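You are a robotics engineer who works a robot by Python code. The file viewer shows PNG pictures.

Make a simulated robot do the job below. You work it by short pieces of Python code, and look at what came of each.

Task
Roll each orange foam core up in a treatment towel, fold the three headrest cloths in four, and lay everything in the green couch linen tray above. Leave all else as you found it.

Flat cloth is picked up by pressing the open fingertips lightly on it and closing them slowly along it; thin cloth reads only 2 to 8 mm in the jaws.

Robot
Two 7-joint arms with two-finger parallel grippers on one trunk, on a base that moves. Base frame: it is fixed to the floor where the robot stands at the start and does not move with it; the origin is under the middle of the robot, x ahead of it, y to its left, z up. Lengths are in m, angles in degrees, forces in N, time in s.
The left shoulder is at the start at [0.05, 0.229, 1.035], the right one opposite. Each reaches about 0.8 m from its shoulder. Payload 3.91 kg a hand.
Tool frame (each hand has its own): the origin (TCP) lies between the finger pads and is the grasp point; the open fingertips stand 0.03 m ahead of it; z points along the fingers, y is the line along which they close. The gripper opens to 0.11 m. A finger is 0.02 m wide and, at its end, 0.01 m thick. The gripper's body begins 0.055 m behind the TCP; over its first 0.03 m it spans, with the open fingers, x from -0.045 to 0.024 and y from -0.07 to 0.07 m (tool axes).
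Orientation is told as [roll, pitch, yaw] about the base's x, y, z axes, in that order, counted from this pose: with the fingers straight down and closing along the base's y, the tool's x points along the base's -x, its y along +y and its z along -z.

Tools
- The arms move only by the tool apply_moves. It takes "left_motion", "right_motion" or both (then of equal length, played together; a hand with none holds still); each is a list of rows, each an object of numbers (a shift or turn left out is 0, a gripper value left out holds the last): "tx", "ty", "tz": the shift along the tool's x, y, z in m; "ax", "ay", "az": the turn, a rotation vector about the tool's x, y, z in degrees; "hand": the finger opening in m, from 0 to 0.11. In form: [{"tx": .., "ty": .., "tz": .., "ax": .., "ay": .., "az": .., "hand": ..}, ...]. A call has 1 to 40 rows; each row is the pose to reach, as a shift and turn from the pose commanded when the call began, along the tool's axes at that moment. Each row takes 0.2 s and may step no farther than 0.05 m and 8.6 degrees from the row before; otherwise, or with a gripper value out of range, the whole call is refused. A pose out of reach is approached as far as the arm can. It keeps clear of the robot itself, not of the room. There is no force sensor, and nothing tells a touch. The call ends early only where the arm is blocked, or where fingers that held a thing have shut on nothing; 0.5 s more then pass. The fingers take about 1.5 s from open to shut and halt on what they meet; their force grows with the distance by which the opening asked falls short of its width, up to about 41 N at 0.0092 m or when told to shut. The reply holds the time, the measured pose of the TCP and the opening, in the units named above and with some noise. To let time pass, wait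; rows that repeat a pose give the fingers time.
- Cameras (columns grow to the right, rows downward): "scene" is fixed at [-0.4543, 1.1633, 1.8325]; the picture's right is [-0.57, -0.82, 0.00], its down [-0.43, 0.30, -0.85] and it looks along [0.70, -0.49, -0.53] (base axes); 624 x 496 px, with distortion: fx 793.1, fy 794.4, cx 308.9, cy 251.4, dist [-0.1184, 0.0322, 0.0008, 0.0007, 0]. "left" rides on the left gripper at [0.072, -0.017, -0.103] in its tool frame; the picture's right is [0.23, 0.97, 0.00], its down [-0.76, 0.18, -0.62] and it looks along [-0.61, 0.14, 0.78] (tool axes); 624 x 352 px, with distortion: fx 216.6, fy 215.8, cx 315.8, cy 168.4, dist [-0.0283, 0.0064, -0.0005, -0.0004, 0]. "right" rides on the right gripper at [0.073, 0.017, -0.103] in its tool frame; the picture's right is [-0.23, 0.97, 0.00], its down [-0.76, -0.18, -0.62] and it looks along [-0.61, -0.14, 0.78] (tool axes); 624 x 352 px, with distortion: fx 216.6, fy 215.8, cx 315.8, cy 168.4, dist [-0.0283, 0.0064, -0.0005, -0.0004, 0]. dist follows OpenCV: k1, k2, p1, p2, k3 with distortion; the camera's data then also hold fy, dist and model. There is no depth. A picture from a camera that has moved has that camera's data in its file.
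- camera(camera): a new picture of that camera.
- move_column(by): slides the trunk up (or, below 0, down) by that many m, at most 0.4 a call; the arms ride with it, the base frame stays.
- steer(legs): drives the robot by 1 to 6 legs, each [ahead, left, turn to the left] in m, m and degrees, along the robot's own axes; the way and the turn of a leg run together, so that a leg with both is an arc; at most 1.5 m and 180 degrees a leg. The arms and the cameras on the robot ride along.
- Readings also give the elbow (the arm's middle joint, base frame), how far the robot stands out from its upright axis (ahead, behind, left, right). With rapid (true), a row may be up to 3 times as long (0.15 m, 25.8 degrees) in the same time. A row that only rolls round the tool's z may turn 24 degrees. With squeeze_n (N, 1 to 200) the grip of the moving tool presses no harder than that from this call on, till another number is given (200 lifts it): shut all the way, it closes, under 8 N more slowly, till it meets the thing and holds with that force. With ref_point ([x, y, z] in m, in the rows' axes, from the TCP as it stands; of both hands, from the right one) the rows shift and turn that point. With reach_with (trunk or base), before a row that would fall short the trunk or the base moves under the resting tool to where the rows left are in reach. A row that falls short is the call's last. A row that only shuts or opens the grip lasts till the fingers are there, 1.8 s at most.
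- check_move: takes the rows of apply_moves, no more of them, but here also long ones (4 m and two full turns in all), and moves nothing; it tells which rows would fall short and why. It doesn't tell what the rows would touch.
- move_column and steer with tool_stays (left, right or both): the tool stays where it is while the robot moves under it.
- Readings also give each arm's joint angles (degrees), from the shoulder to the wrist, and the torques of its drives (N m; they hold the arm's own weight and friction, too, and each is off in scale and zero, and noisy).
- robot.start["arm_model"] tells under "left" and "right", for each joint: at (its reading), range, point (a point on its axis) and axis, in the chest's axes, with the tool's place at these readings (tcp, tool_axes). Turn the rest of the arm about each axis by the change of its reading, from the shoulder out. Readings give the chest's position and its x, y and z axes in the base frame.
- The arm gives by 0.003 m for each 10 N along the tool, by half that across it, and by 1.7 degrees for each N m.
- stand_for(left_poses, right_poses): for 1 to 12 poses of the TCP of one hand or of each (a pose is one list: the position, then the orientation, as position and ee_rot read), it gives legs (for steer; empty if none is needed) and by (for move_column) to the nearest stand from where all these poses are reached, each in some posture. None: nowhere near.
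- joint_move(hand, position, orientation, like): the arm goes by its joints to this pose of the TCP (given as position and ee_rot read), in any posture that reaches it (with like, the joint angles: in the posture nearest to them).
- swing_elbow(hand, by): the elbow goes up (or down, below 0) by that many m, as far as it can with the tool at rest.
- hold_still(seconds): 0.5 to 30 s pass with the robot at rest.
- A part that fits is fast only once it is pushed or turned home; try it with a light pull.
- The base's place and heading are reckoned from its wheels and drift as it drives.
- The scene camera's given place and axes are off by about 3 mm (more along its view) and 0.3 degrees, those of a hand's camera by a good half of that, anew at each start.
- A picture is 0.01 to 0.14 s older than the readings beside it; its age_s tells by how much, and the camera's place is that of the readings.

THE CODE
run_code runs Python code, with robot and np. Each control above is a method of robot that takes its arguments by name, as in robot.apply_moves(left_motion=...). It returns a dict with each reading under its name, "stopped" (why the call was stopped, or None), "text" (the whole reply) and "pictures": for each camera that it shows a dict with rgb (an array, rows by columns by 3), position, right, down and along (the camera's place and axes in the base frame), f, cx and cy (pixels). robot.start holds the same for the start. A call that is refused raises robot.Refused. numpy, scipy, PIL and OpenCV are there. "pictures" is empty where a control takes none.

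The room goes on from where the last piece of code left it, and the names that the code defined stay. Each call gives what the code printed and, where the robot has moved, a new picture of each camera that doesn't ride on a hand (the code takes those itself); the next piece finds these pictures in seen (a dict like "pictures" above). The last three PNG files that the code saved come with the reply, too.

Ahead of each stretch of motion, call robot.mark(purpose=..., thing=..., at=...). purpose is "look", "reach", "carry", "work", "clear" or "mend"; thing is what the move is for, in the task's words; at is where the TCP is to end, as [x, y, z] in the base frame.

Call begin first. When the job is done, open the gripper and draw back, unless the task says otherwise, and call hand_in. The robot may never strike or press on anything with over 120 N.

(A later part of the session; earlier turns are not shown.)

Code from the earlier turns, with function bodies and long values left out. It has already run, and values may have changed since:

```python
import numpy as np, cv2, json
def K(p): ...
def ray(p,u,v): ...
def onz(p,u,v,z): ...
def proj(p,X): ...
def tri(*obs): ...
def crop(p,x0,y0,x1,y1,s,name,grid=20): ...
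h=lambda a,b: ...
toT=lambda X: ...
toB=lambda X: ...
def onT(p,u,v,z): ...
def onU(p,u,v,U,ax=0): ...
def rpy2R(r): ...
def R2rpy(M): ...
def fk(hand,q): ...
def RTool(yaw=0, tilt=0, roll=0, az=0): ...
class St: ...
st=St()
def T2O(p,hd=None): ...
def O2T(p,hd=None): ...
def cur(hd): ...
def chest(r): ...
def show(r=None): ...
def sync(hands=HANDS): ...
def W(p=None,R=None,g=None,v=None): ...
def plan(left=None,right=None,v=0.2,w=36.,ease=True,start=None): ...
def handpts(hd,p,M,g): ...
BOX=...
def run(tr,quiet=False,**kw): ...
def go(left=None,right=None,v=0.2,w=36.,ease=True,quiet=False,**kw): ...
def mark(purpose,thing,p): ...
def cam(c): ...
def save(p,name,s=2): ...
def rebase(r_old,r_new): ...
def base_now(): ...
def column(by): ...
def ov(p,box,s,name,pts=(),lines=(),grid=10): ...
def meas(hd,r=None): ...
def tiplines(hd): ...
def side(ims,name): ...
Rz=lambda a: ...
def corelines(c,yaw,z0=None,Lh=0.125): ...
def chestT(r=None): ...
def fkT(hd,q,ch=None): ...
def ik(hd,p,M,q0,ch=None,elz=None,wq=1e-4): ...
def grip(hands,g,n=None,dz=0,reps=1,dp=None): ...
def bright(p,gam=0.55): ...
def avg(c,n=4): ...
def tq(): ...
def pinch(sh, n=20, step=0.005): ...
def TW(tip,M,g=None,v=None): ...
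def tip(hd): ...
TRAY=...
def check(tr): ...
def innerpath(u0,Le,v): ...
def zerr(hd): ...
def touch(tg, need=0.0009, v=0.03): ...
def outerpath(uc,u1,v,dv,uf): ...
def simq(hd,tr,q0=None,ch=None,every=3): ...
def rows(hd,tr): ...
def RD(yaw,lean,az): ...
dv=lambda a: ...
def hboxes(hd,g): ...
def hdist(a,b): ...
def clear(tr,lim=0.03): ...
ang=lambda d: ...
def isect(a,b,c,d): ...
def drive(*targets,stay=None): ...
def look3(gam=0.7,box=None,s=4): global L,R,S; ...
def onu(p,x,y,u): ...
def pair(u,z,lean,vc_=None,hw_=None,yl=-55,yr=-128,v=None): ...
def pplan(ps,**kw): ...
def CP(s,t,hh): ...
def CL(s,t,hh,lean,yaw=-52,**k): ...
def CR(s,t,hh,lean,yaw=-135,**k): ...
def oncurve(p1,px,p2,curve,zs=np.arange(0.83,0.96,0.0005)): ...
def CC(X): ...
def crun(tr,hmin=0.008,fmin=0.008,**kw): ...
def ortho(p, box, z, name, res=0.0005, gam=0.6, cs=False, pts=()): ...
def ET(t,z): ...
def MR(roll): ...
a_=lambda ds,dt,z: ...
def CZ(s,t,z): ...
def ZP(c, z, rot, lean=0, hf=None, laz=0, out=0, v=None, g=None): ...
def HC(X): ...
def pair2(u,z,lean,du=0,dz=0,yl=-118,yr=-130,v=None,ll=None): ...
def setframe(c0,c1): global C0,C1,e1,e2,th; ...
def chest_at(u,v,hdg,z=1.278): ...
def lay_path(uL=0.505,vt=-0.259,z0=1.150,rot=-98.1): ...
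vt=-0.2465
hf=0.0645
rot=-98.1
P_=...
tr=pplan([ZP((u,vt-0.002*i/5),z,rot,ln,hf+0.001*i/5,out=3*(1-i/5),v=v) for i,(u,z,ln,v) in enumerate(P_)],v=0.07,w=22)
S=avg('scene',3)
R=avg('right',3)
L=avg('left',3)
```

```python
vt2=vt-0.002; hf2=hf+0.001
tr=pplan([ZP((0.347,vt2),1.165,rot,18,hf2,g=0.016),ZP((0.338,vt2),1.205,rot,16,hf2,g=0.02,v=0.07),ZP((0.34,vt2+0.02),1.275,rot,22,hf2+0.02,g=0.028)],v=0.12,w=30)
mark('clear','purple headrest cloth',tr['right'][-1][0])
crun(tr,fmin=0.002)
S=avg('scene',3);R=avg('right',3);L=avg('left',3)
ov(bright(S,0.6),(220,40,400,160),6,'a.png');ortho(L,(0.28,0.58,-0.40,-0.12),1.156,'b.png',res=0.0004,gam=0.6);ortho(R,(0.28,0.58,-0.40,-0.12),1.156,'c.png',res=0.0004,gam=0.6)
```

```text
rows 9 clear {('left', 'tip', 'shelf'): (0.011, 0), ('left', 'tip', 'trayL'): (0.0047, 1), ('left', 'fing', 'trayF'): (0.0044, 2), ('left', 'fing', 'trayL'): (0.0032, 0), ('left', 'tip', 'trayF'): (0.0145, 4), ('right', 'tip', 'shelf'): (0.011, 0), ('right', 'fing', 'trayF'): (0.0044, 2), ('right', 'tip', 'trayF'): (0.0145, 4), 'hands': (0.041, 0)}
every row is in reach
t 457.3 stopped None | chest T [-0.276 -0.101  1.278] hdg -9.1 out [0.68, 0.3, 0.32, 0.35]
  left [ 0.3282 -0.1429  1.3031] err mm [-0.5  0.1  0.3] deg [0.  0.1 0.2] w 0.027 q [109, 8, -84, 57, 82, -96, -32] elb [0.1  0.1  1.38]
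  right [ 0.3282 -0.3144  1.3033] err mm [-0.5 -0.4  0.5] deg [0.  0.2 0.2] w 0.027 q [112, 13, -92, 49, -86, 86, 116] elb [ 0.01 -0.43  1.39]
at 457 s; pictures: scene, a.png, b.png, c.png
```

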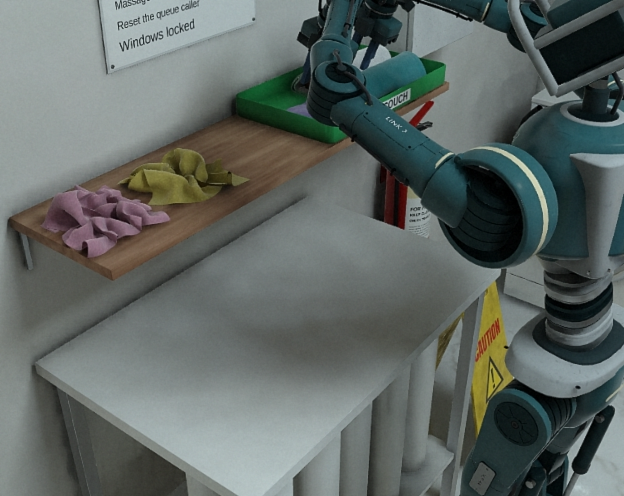

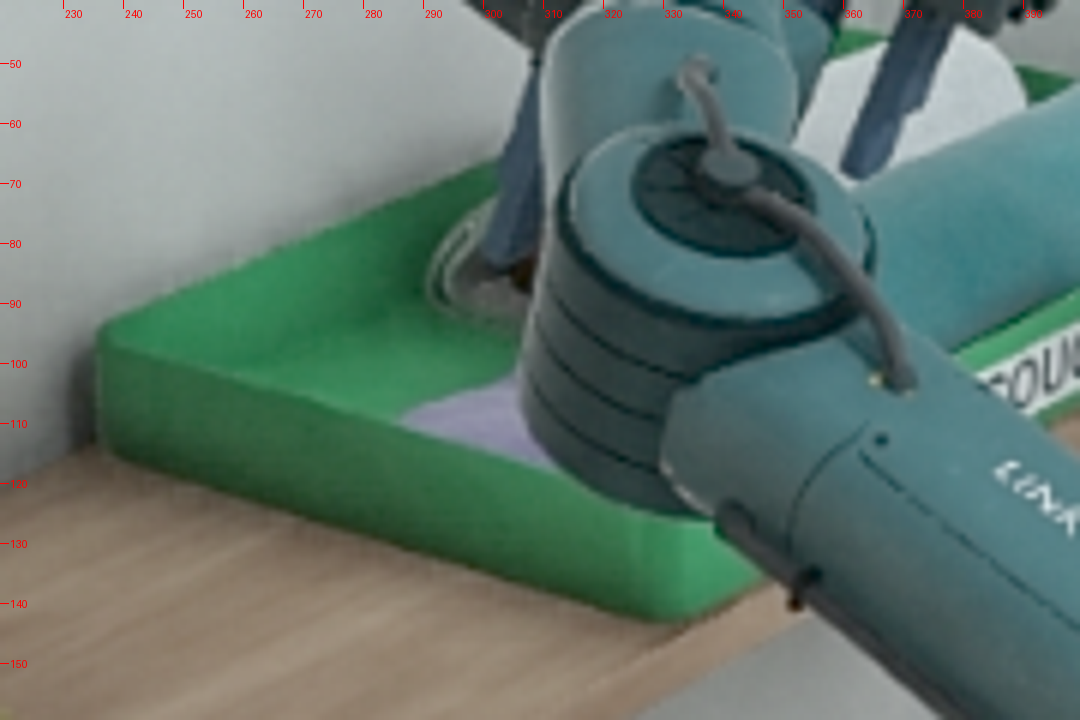

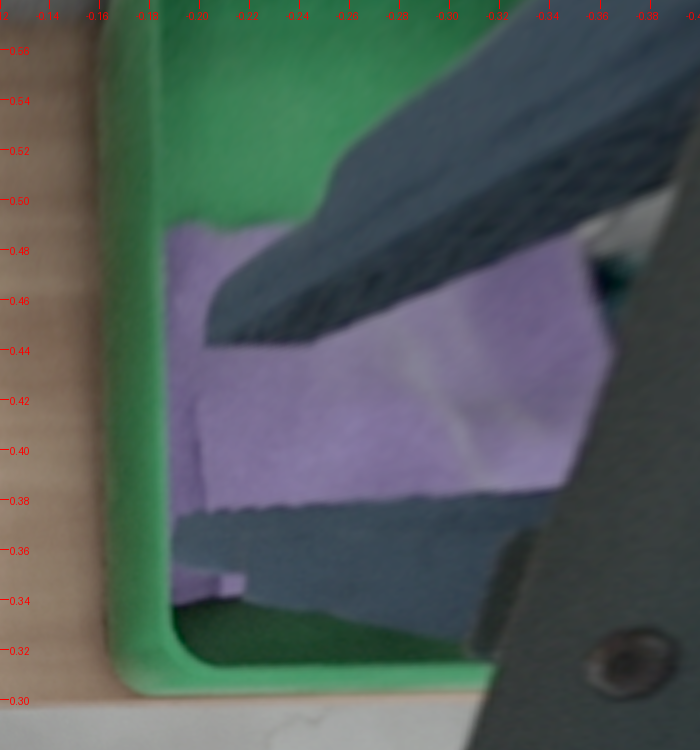

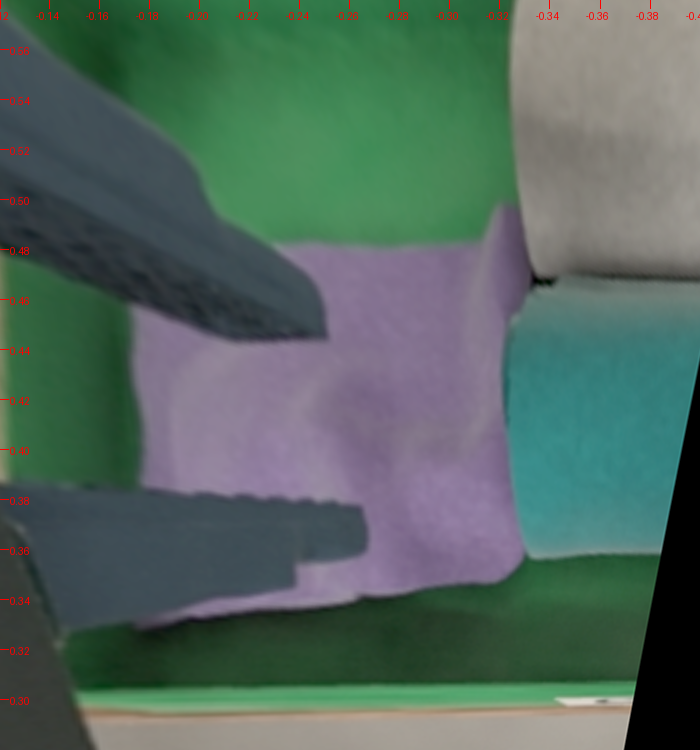

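```python
import inspect
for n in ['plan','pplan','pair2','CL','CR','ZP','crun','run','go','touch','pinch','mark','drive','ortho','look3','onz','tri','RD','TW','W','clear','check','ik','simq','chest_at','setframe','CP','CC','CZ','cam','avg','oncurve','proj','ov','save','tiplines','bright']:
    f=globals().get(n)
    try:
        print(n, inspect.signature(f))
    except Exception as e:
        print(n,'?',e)
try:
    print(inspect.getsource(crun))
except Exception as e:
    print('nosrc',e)
show()
look3()
```

```text
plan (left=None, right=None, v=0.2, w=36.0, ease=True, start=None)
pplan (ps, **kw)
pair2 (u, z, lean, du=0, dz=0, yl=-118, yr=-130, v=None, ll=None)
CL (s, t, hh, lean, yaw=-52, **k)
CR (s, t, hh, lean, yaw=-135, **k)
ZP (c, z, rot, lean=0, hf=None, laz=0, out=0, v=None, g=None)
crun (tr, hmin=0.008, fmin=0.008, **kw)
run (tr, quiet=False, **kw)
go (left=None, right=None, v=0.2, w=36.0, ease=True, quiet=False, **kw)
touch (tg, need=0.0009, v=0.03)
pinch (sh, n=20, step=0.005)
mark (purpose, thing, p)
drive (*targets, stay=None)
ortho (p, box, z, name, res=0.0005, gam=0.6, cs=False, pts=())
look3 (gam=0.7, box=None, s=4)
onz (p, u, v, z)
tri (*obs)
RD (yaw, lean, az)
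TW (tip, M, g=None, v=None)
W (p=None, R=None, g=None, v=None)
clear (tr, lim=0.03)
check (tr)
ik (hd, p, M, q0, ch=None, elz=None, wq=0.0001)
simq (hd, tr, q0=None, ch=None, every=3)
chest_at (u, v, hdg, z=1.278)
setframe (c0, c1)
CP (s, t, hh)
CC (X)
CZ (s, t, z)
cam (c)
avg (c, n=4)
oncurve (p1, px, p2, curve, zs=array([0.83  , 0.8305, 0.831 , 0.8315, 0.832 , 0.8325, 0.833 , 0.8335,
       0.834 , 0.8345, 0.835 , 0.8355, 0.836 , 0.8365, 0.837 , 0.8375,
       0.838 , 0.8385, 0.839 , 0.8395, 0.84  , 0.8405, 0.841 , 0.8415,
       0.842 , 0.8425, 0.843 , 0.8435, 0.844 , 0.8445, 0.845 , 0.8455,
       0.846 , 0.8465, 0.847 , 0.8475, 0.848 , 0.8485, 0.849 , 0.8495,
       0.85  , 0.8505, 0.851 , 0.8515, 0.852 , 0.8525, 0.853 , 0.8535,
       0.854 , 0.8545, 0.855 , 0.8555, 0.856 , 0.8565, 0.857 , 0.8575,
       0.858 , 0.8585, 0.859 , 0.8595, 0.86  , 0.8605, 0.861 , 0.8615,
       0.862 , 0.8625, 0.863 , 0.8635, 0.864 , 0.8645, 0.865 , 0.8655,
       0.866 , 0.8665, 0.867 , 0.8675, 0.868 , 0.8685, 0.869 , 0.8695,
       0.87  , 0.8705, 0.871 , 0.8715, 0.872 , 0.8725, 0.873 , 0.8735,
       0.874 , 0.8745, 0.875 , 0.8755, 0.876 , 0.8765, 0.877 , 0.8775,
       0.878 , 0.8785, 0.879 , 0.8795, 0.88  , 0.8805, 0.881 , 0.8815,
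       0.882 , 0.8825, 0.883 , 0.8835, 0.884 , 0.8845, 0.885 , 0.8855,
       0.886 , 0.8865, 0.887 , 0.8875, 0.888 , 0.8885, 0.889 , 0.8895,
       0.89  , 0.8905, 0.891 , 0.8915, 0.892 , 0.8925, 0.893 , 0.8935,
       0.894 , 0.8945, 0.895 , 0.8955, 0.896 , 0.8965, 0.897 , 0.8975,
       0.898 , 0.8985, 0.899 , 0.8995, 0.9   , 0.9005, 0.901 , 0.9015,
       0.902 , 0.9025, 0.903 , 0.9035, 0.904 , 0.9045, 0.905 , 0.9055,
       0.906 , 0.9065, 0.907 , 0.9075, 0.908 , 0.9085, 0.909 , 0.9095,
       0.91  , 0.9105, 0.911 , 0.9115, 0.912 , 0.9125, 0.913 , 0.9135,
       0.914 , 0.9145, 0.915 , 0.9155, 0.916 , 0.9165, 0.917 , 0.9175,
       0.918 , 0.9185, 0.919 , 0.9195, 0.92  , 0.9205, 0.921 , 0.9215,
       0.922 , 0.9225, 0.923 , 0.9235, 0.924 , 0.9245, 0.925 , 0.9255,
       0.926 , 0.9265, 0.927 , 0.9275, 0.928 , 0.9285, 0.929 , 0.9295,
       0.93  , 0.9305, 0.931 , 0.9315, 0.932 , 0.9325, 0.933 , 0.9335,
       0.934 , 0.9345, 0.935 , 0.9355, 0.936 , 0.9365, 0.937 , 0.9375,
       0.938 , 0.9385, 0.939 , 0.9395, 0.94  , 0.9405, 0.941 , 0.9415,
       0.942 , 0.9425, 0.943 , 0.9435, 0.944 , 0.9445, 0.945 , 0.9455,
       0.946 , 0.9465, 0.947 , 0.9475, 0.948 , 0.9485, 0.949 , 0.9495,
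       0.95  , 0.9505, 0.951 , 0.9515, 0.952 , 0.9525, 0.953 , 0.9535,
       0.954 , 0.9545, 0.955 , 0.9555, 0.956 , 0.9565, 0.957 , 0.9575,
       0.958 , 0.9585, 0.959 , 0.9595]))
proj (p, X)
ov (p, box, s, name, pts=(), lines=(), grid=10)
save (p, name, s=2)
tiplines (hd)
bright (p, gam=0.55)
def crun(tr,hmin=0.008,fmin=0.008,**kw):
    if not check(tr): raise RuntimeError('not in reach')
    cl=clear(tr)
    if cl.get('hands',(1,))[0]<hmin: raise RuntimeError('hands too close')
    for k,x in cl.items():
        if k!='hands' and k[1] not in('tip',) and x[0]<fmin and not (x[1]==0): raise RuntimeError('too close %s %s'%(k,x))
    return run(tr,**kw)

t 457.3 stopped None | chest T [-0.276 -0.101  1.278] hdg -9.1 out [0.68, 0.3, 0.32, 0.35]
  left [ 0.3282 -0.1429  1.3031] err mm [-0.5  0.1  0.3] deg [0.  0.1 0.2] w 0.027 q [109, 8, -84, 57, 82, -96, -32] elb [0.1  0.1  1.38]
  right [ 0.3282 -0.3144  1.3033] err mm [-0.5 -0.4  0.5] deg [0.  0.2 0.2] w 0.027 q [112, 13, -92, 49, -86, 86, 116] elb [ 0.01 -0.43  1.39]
at 457 s; pictures: a.png, b.png, c.png
```

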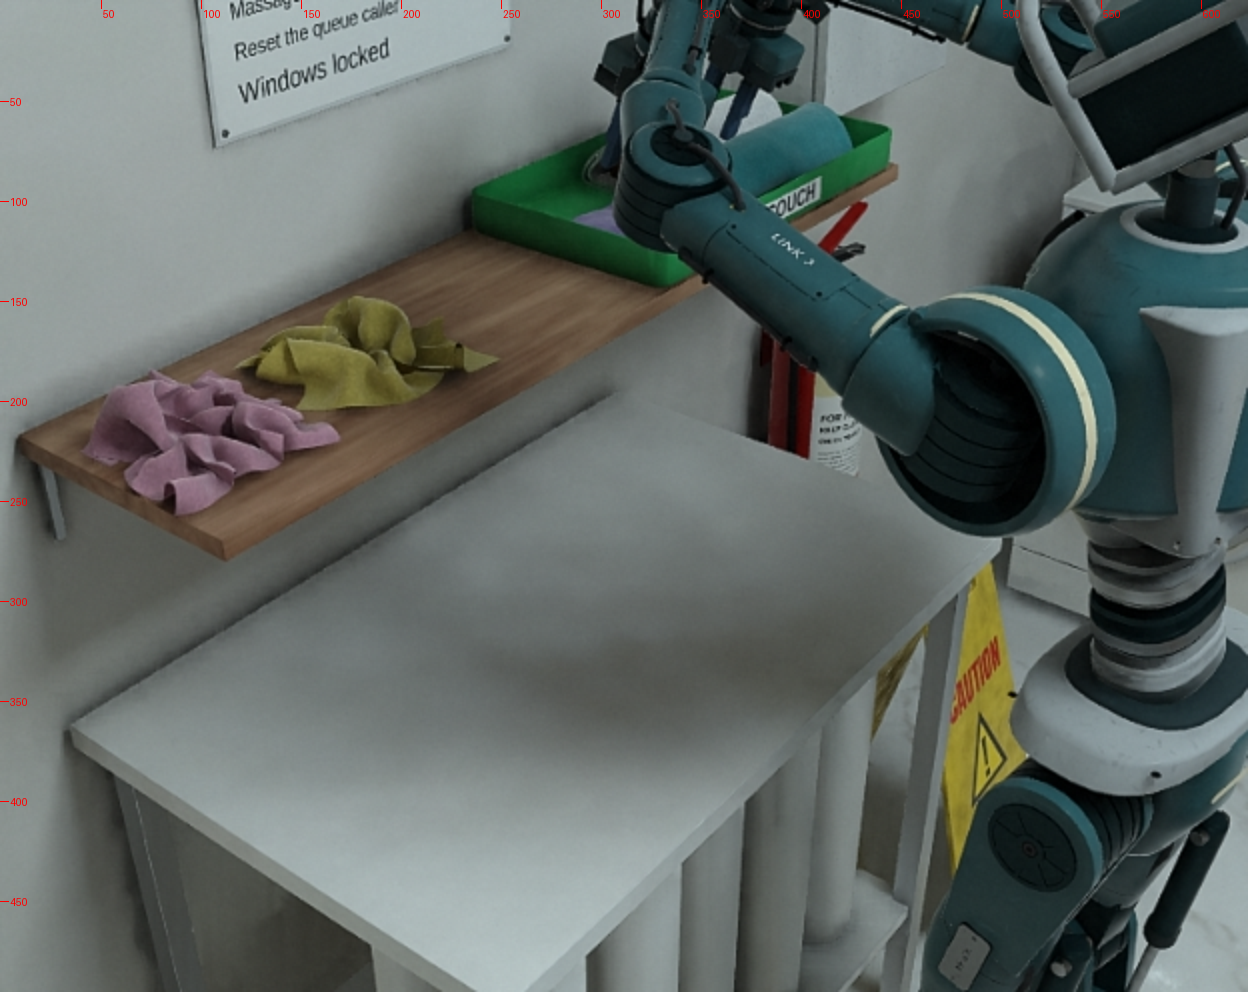

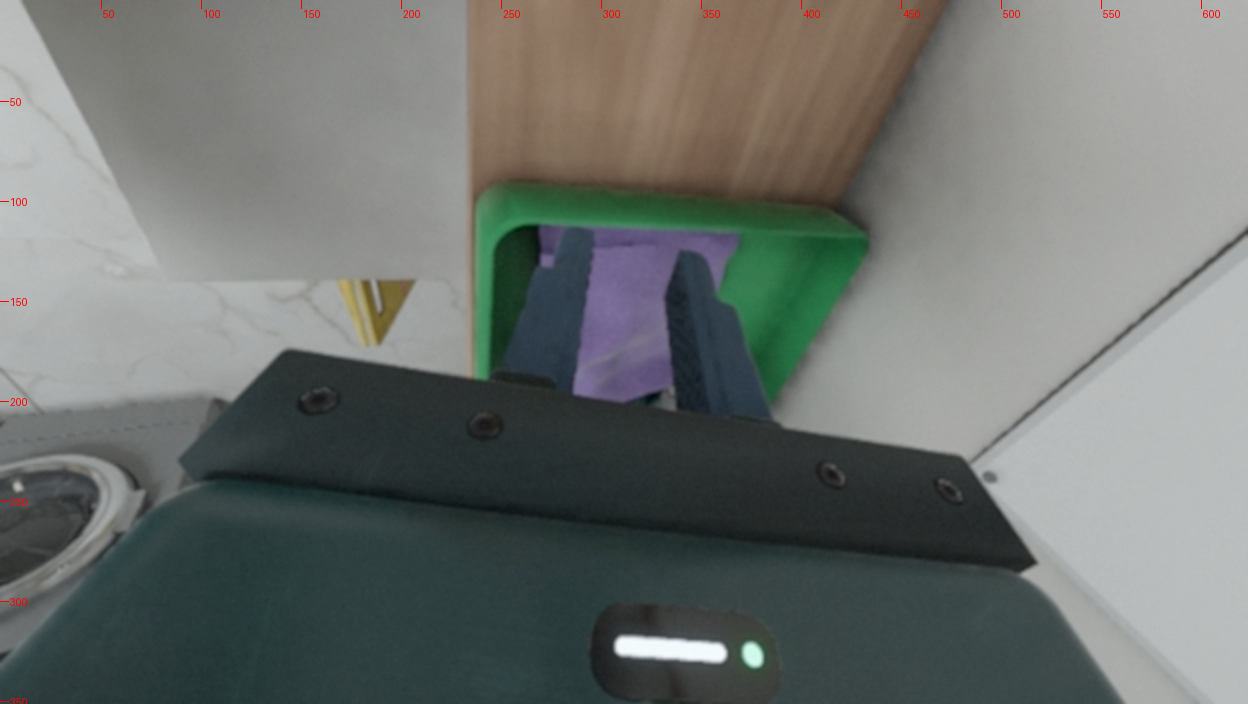

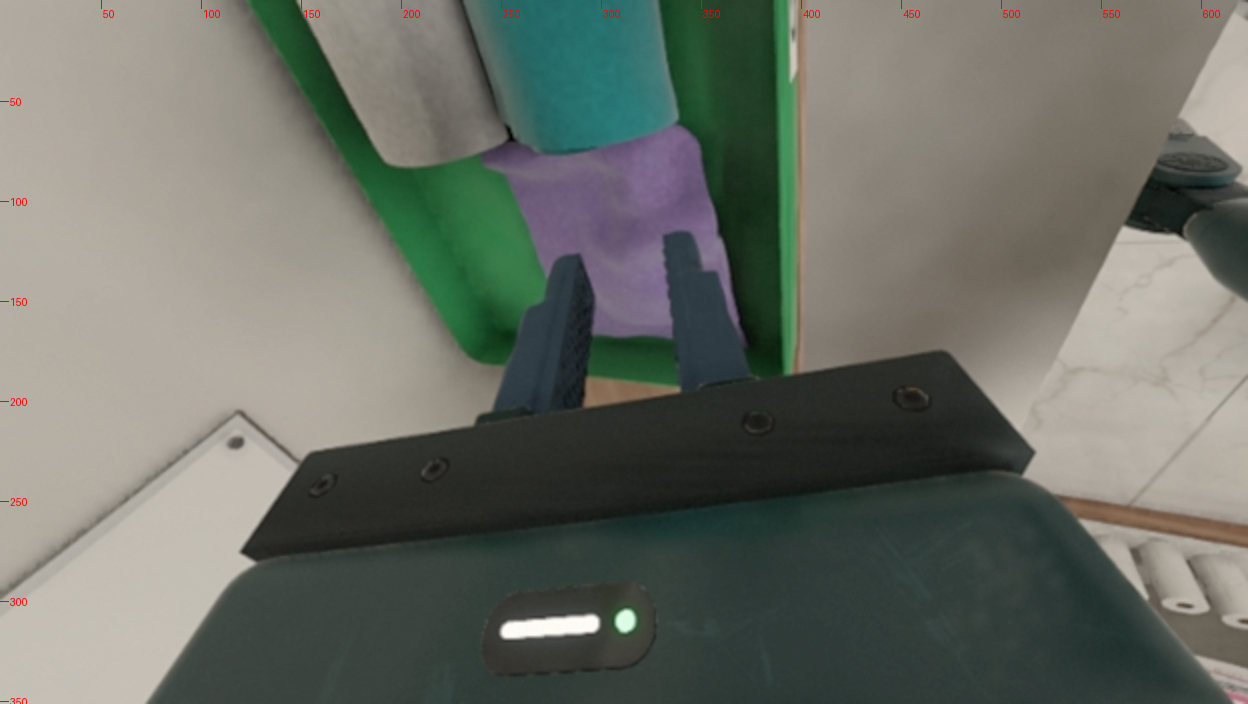

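```python
S=avg('scene',8)
ov(bright(S,0.7) if False else S,(30,130,260,270),6,'a.png',grid=10)
ortho(S,(0.27,0.60,-0.02,0.48),1.15,'b.png',res=0.0005)
```

```text
at 457 s; pictures: a.png, b.png
```

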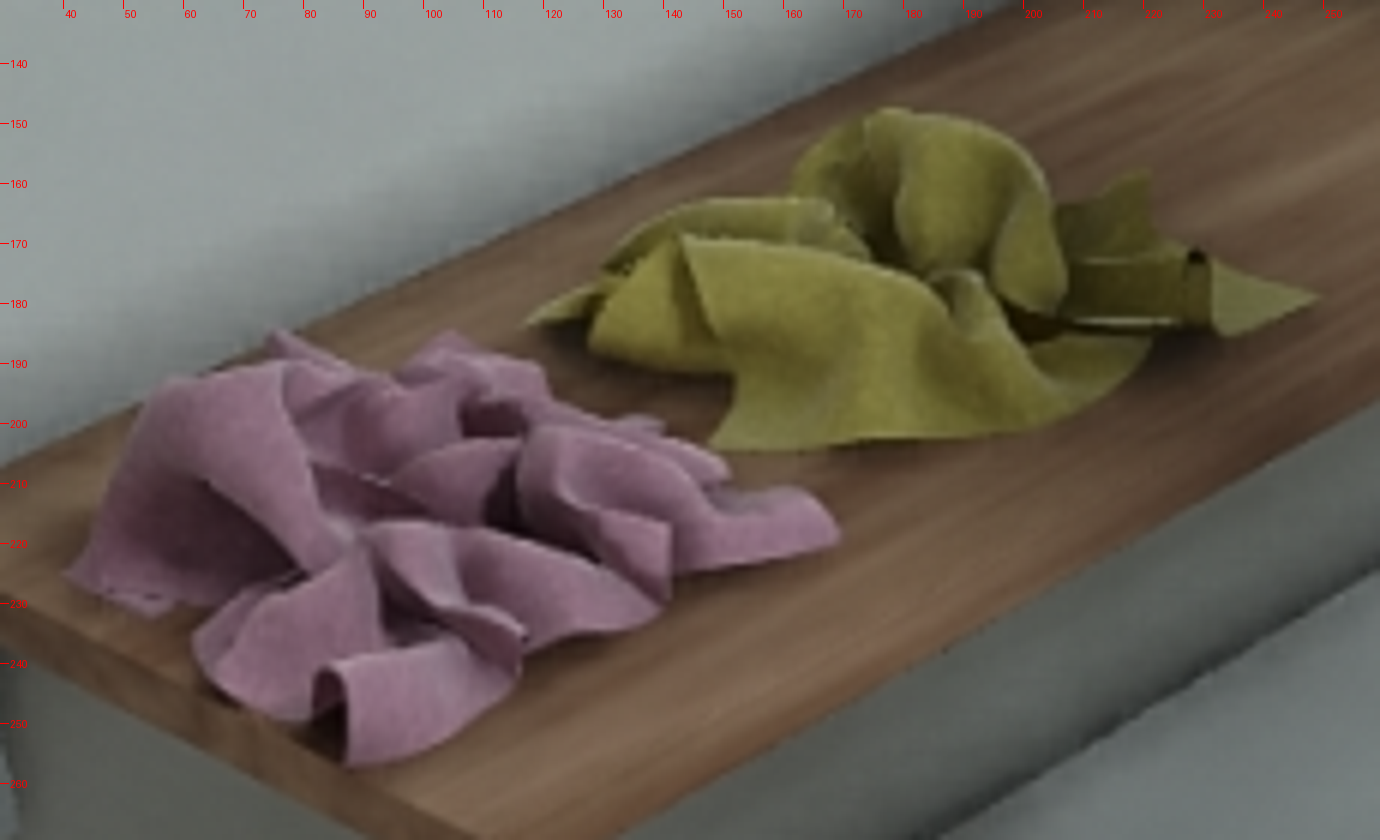

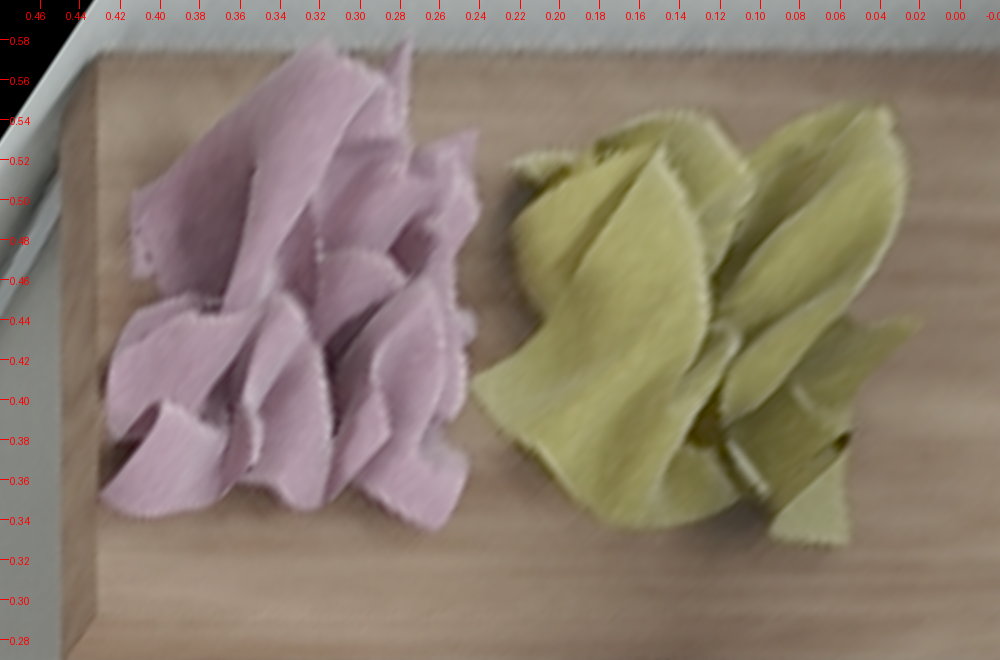

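```python
mark('reach','yellow headrest cloth, front-left corner',(0.398,0.218,1.177))
tr=plan(left=[TW((0.345,0.0,1.262),RD(-92,18,0),g=0.036)],right=[TW((0.32,-0.325,1.285),RD(-225,16,0),g=0.036)],v=0.16,w=40)
crun(tr)
L1=avg('left',4); S=avg('scene',4)
ov(bright(L1,0.8),(150,0,480,200),4,'a.png',grid=20)
ortho(L1,(0.27,0.60,-0.05,0.30),1.15,'b.png',res=0.0004,gam=0.8)
```

```text
rows 7 clear {}
every row is in reach
t 459.3 stopped None | chest T [-0.276 -0.101  1.278] hdg -9.1 out [0.67, 0.3, 0.44, 0.34]
  left [0.3356 0.0003 1.2909] err mm [-0.1  0.3  0.4] deg [-0.2 -0.   0.2] w 0.036 q [107, 30, -82, 72, 85, -99, -42] elb [0.09 0.21 1.36]
  right [ 0.3112 -0.3256  1.3136] err mm [-0.5 -0.6 -0.2] deg [ 0.  -0.1 -0.1] w 0.036 q [112, 13, -91, 45, -84, 94, 69] elb [ 0.01 -0.43  1.4 ]
at 459 s; pictures: scene, a.png, b.png
```

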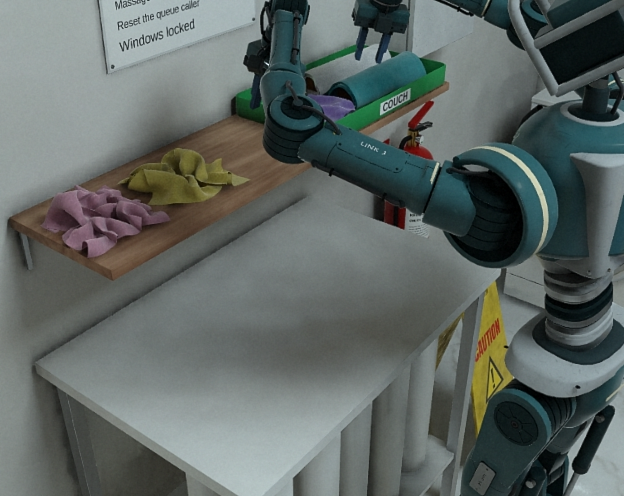

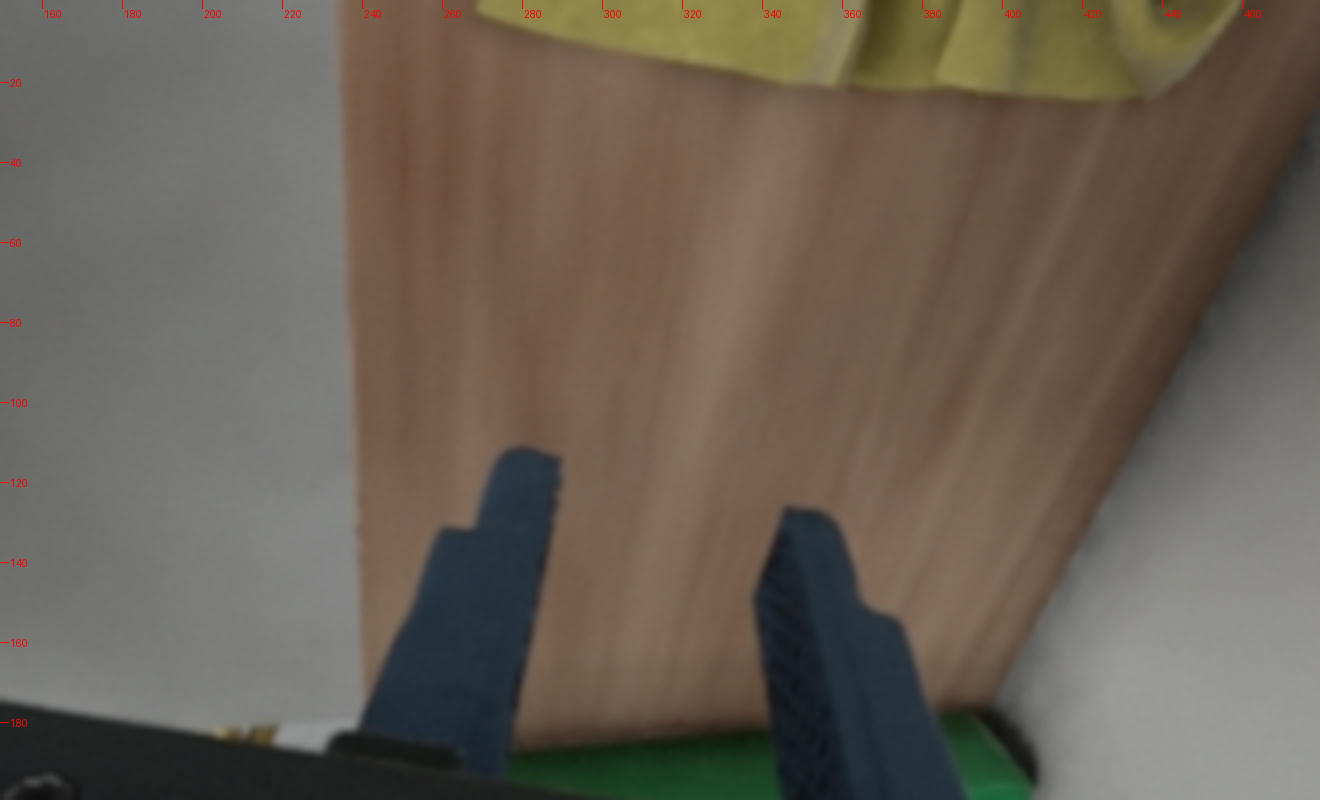

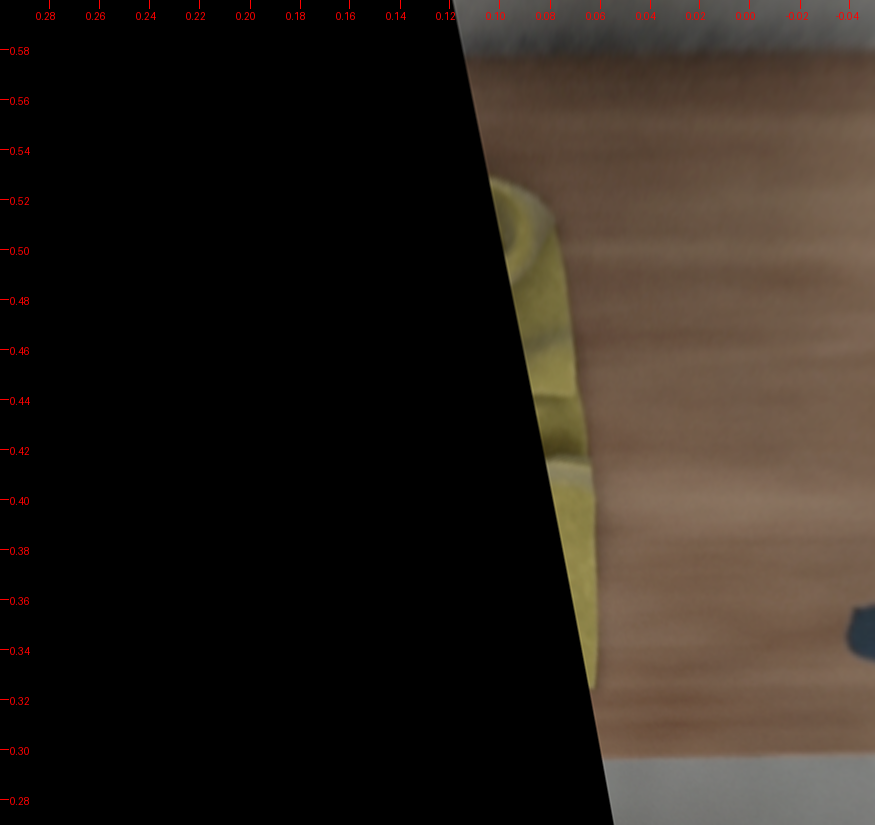

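```python
tr=plan(left=[TW((0.36,0.135,1.262),RD(-95,15,0),g=0.036)],right=[TW((0.30,-0.325,1.285),RD(-180,12,0),g=0.036)],v=0.16,w=42)
crun(tr)
L2=avg('left',6); S=avg('scene',4)
ov(bright(L2,0.8),(200,0,480,200),5,'a.png',grid=20)
ortho(L2,(0.27,0.60,0.0,0.30),1.15,'b.png',res=0.0003,gam=0.8)
```

```text
rows 7 clear {}
every row is in reach
t 461.2 stopped None | chest T [-0.276 -0.101  1.278] hdg -9.1 out [0.69, 0.3, 0.49, 0.35]
  left [0.3518 0.1355 1.2907] err mm [-0.4  0.5 -0.3] deg [0.  0.1 0.1] w 0.036 q [108, 43, -82, 67, 86, -101, -63] elb [0.07 0.27 1.35]
  right [ 0.2933 -0.3253  1.3147] err mm [-0.4 -0.3  0.4] deg [ 0.  -0.   0.3] w 0.036 q [112, 14, -89, 47, -83, 98, 25] elb [ 0.01 -0.43  1.4 ]
at 461 s; pictures: scene, a.png, b.png
```

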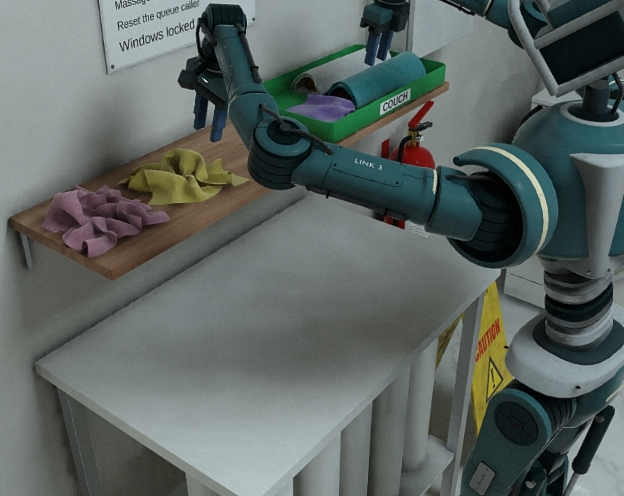

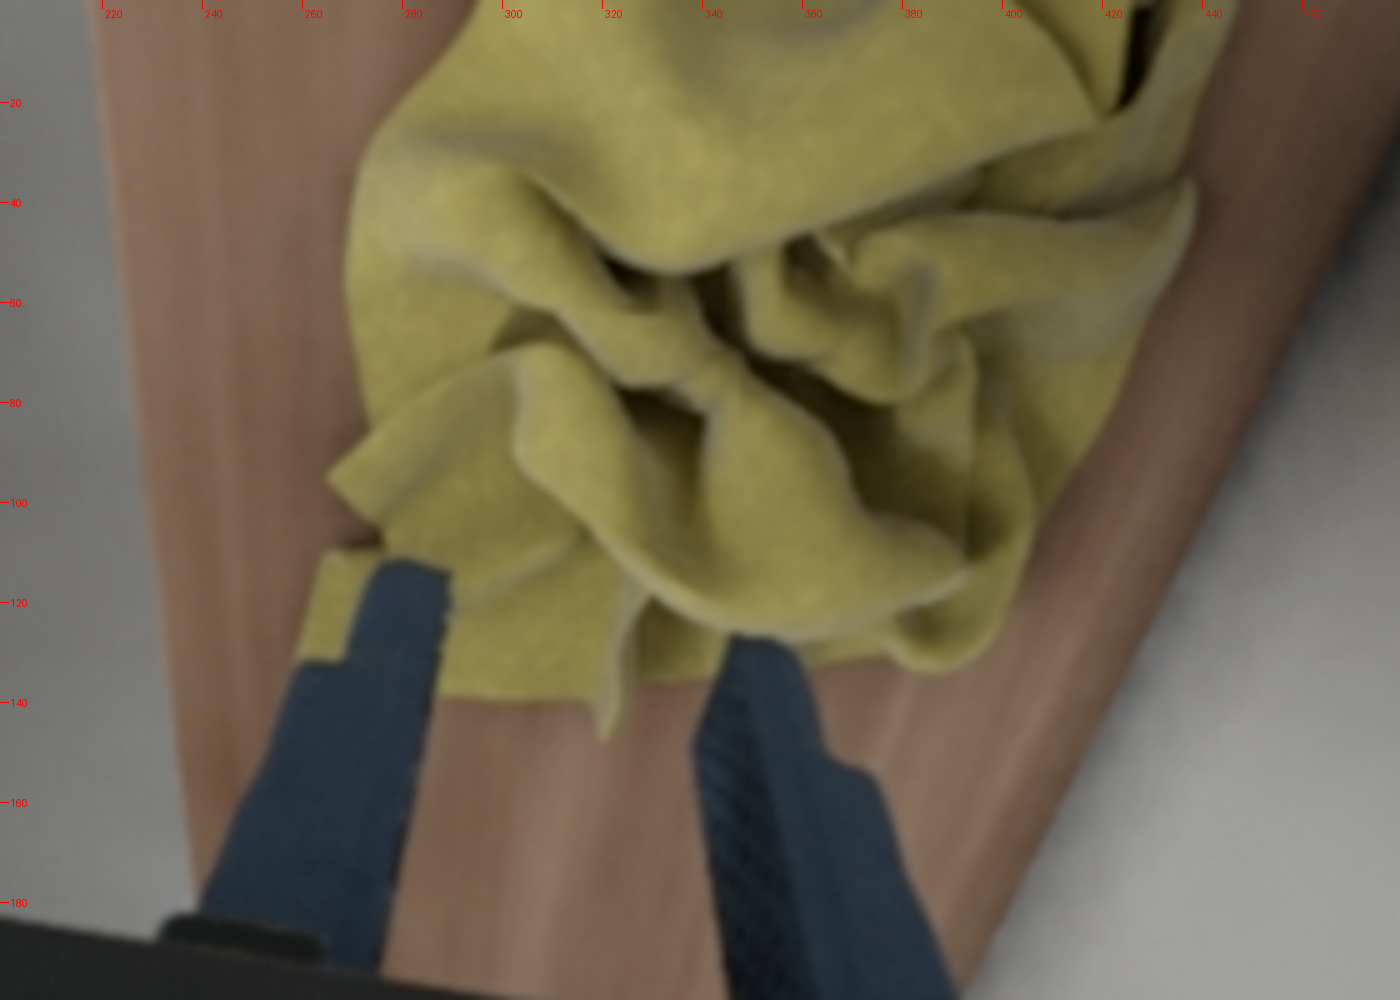

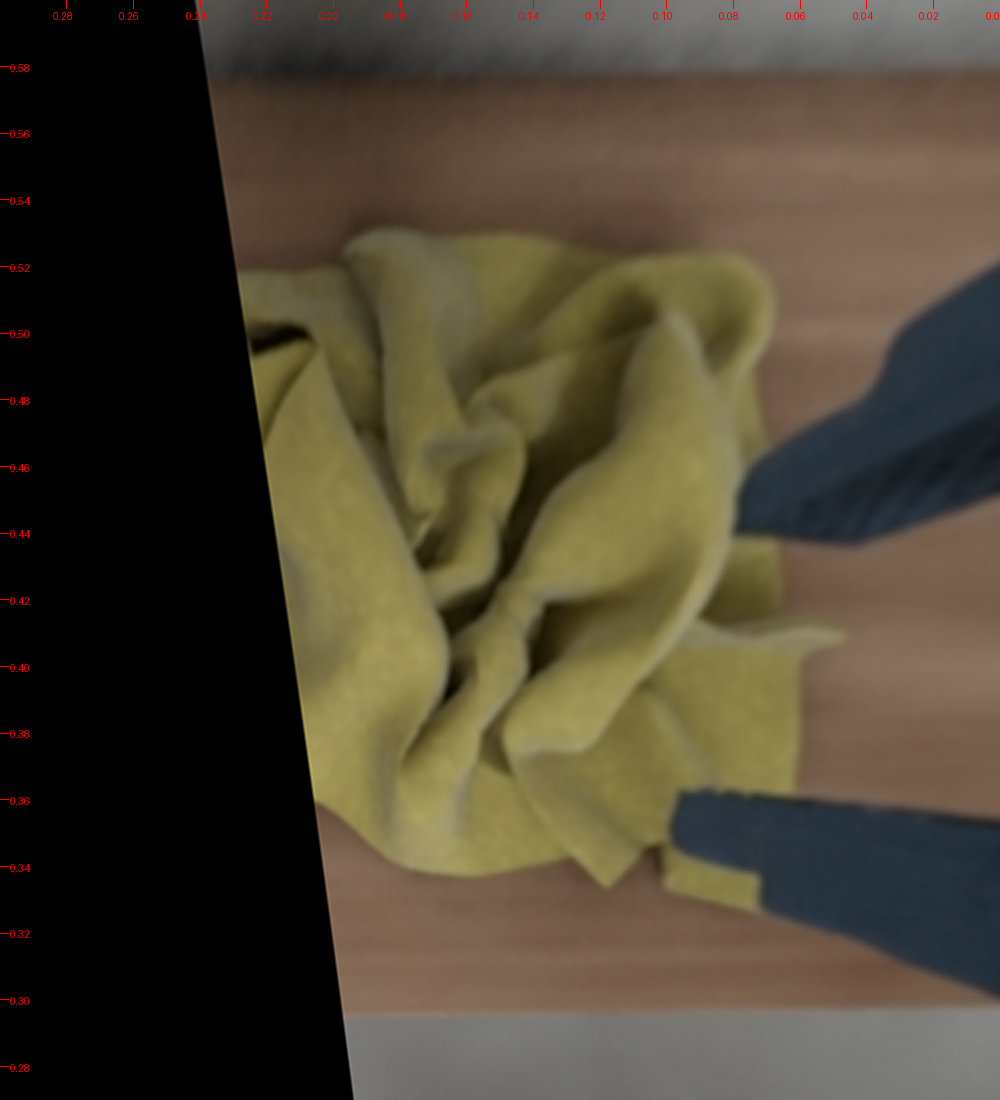

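```python
print('FR', tri((L1,269,3),(S,249.5,179)))
print('FR step', tri((L2,264.5,109.5),(S,233.5,185.5)))
print('FL', onz(S,147.5,204,1.15))
ql=st.r['left_joint angles']; qr=st.r['right_joint angles']
for h in (-9,-12,-14,-16,-20):
    M=RD(-100,0,0); q,e,pts=ik('left',np.array([0.398,0.218,1.1445+0.03]),M,ql,chest_at(-0.276,-0.101,h)); print('L',h,q.round(0),round(e,4),pts[3].round(2))
for h in (15,20,24,28,32):
    M=RD(-140,0,0); q,e,pts=ik('right',np.array([0.345,0.078,1.1445+0.03]),M,qr,chest_at(-0.276,-0.101,h)); print('R',h,q.round(0),round(e,4),pts[3].round(2))
    M=RD(-70,25,0); q,e,pts=ik('left',np.array([0.345,0.25,1.18])-0.03*M[:,2],M,ql,chest_at(-0.276,-0.101,h)); print('   L',h,q.round(0),round(e,4),pts[3].round(2))
```

```text
FR (array([0.324 , 0.0619, 1.1536]), [0.0007, 0.0007])
FR step (array([0.3323, 0.1   , 1.1517]), [0.002, 0.002])
FL [0.4096 0.245  1.15  ]
L -9 [  98.   31.  -85.   26.   85. -100.  -96.] 0.0 [0.1  0.22 1.32]
L -12 [  98.   39.  -86.   35.   86. -100.  -92.] 0.0 [0.1  0.24 1.31]
L -14 [  98.   44.  -86.   40.   86. -100.  -90.] 0.0 [0.1  0.25 1.31]
L -16 [  98.   49.  -86.   44.   86. -101.  -89.] 0.0 [0.1  0.26 1.31]
L -20 [  98.   57.  -86.   51.   87. -101.  -86.] 0.0 [0.11 0.27 1.31]
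R 15 [  99.  -17. -100.    7.  -77.   90.   -0.] 0.0377 [ 0.08 -0.13  1.32]
   L 15 [ 97.  24. -81.  54.  82. -79. -54.] 0.0 [-0.04  0.31  1.31]
R 20 [ 99. -13. -97.   7. -80.  93.   0.] 0.0221 [ 0.1  -0.12  1.32]
   L 20 [ 97.  13. -81.  44.  83. -77. -59.] 0.0 [-0.04  0.28  1.32]
R 24 [ 98.  -9. -94.   8. -84.  96.   0.] 0.0096 [ 0.11 -0.11  1.32]
   L 24 [ 97.   4. -81.  33.  84. -76. -65.] 0.0 [-0.04  0.25  1.32]
R 28 [ 99.   2. -93.  21. -85.  97.   7.] 0.0 [ 0.14 -0.13  1.32]
   L 28 [ 99. -12. -80.   8.  86. -75. -78.] 0.0013 [-0.04  0.19  1.33]
R 32 [ 99.  14. -93.  37. -84.  97.  15.] 0.0 [ 0.17 -0.16  1.33]
   L 32 [ 99. -16. -76.   8.  83. -72. -78.] 0.0141 [-0.05  0.18  1.33]
at 461 s; pictures: none, as the robot has not moved
```

```python
tr=plan(left=[TW((0.388,0.21,1.25),RD(-99,6,0),g=0.036),TW((0.40,0.232,1.195),RD(-100,0,0),g=0.036)],v=0.14,w=36)
crun(tr)
L3=avg('left',6); S=avg('scene',4)
ov(bright(L3,0.8),(200,0,480,200),5,'a.png',grid=20)
ortho(L3,(0.32,0.52,0.13,0.33),1.15,'b.png',res=0.0002,gam=0.8)
ov(S,(100,130,260,240),7,'c.png',grid=10)
```

```text
rows 7 clear {}
left hand would fall short: row 6, 7 (row 6: the arm is stretched; short by 0.006 m and 1.0 degrees; no clear posture reaches the last pose from here; it does with the base 0.1 m ahead and 0.0 to the left; it does with the tool turned by [24.0, -18.0, 0.0] degrees about the base axes; with reach_with the robot looks for a place from which the rows are in reach)
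Traceback (most recent call last):
  File "code169", line 2, in <module>
    crun(tr)
    ~~~~^^^^
  File "code103", line 2, in crun
    if not check(tr): raise RuntimeError('not in reach')
                      ^^^^^^^^^^^^^^^^^^^^^^^^^^^^^^^^^^
RuntimeError: not in reach
at 461 s; pictures: scene
```

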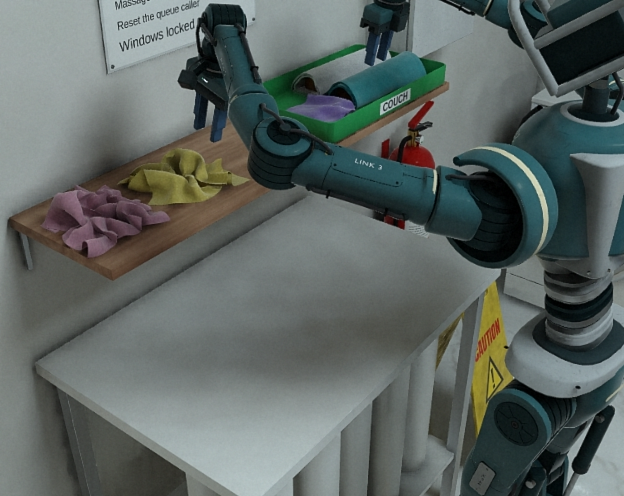

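```python
c,h=base_now(); drive((c[0],c[1],-14.0))
tr=plan(left=[TW((0.388,0.205,1.252),RD(-100,5,0),g=0.036),TW((0.40,0.232,1.195),RD(-100,0,0),g=0.036)],v=0.14,w=36)
crun(tr)
L3=avg('left',6); S=avg('scene',4)
ov(bright(L3,0.8),(200,0,480,200),5,'a.png',grid=20)
ortho(L3,(0.32,0.52,0.13,0.33),1.15,'b.png',res=0.0002,gam=0.8)
ov(S,(100,130,260,240),7,'c.png',grid=10)
```

```text
legs [[0.0, 0.0, -4.86]]
t 462.4 stopped None | chest T [-0.276 -0.102  1.278] hdg -13.8 out [0.69, 0.3, 0.49, 0.35]
  left [0.3687 0.0827 1.291 ] err mm [0. 0. 0.] deg [-0. -0.  0.] w 0.036 q [108, 43, -82, 67, 86, -101, -63] elb [0.1  0.25 1.35]
  right [ 0.2728 -0.3723  1.3145] err mm [0. 0. 0.] deg [-0. -0.  0.] w 0.036 q [112, 14, -89, 47, -83, 98, 25] elb [-0.02 -0.45  1.4 ]
rows 8 clear {}
every row is in reach
t 464.5 stopped None | chest T [-0.276 -0.101  1.278] hdg -13.8 out [0.69, 0.3, 0.58, 0.35]
  left [0.4001 0.2321 1.2248] err mm [ 0.1  0.1 -0.2] deg [ 0.2 -0.1 -0. ] w 0.036 q [103, 39, -83, 28, 81, -106, -98] elb [0.11 0.22 1.34]
  right [ 0.2728 -0.372   1.3147] err mm [-0.   0.3  0.2] deg [-0. -0.  0.] w 0.036 q [112, 14, -89, 47, -83, 98, 25] elb [-0.02 -0.45  1.4 ]
at 464 s; pictures: scene, a.png, b.png, c.png
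```

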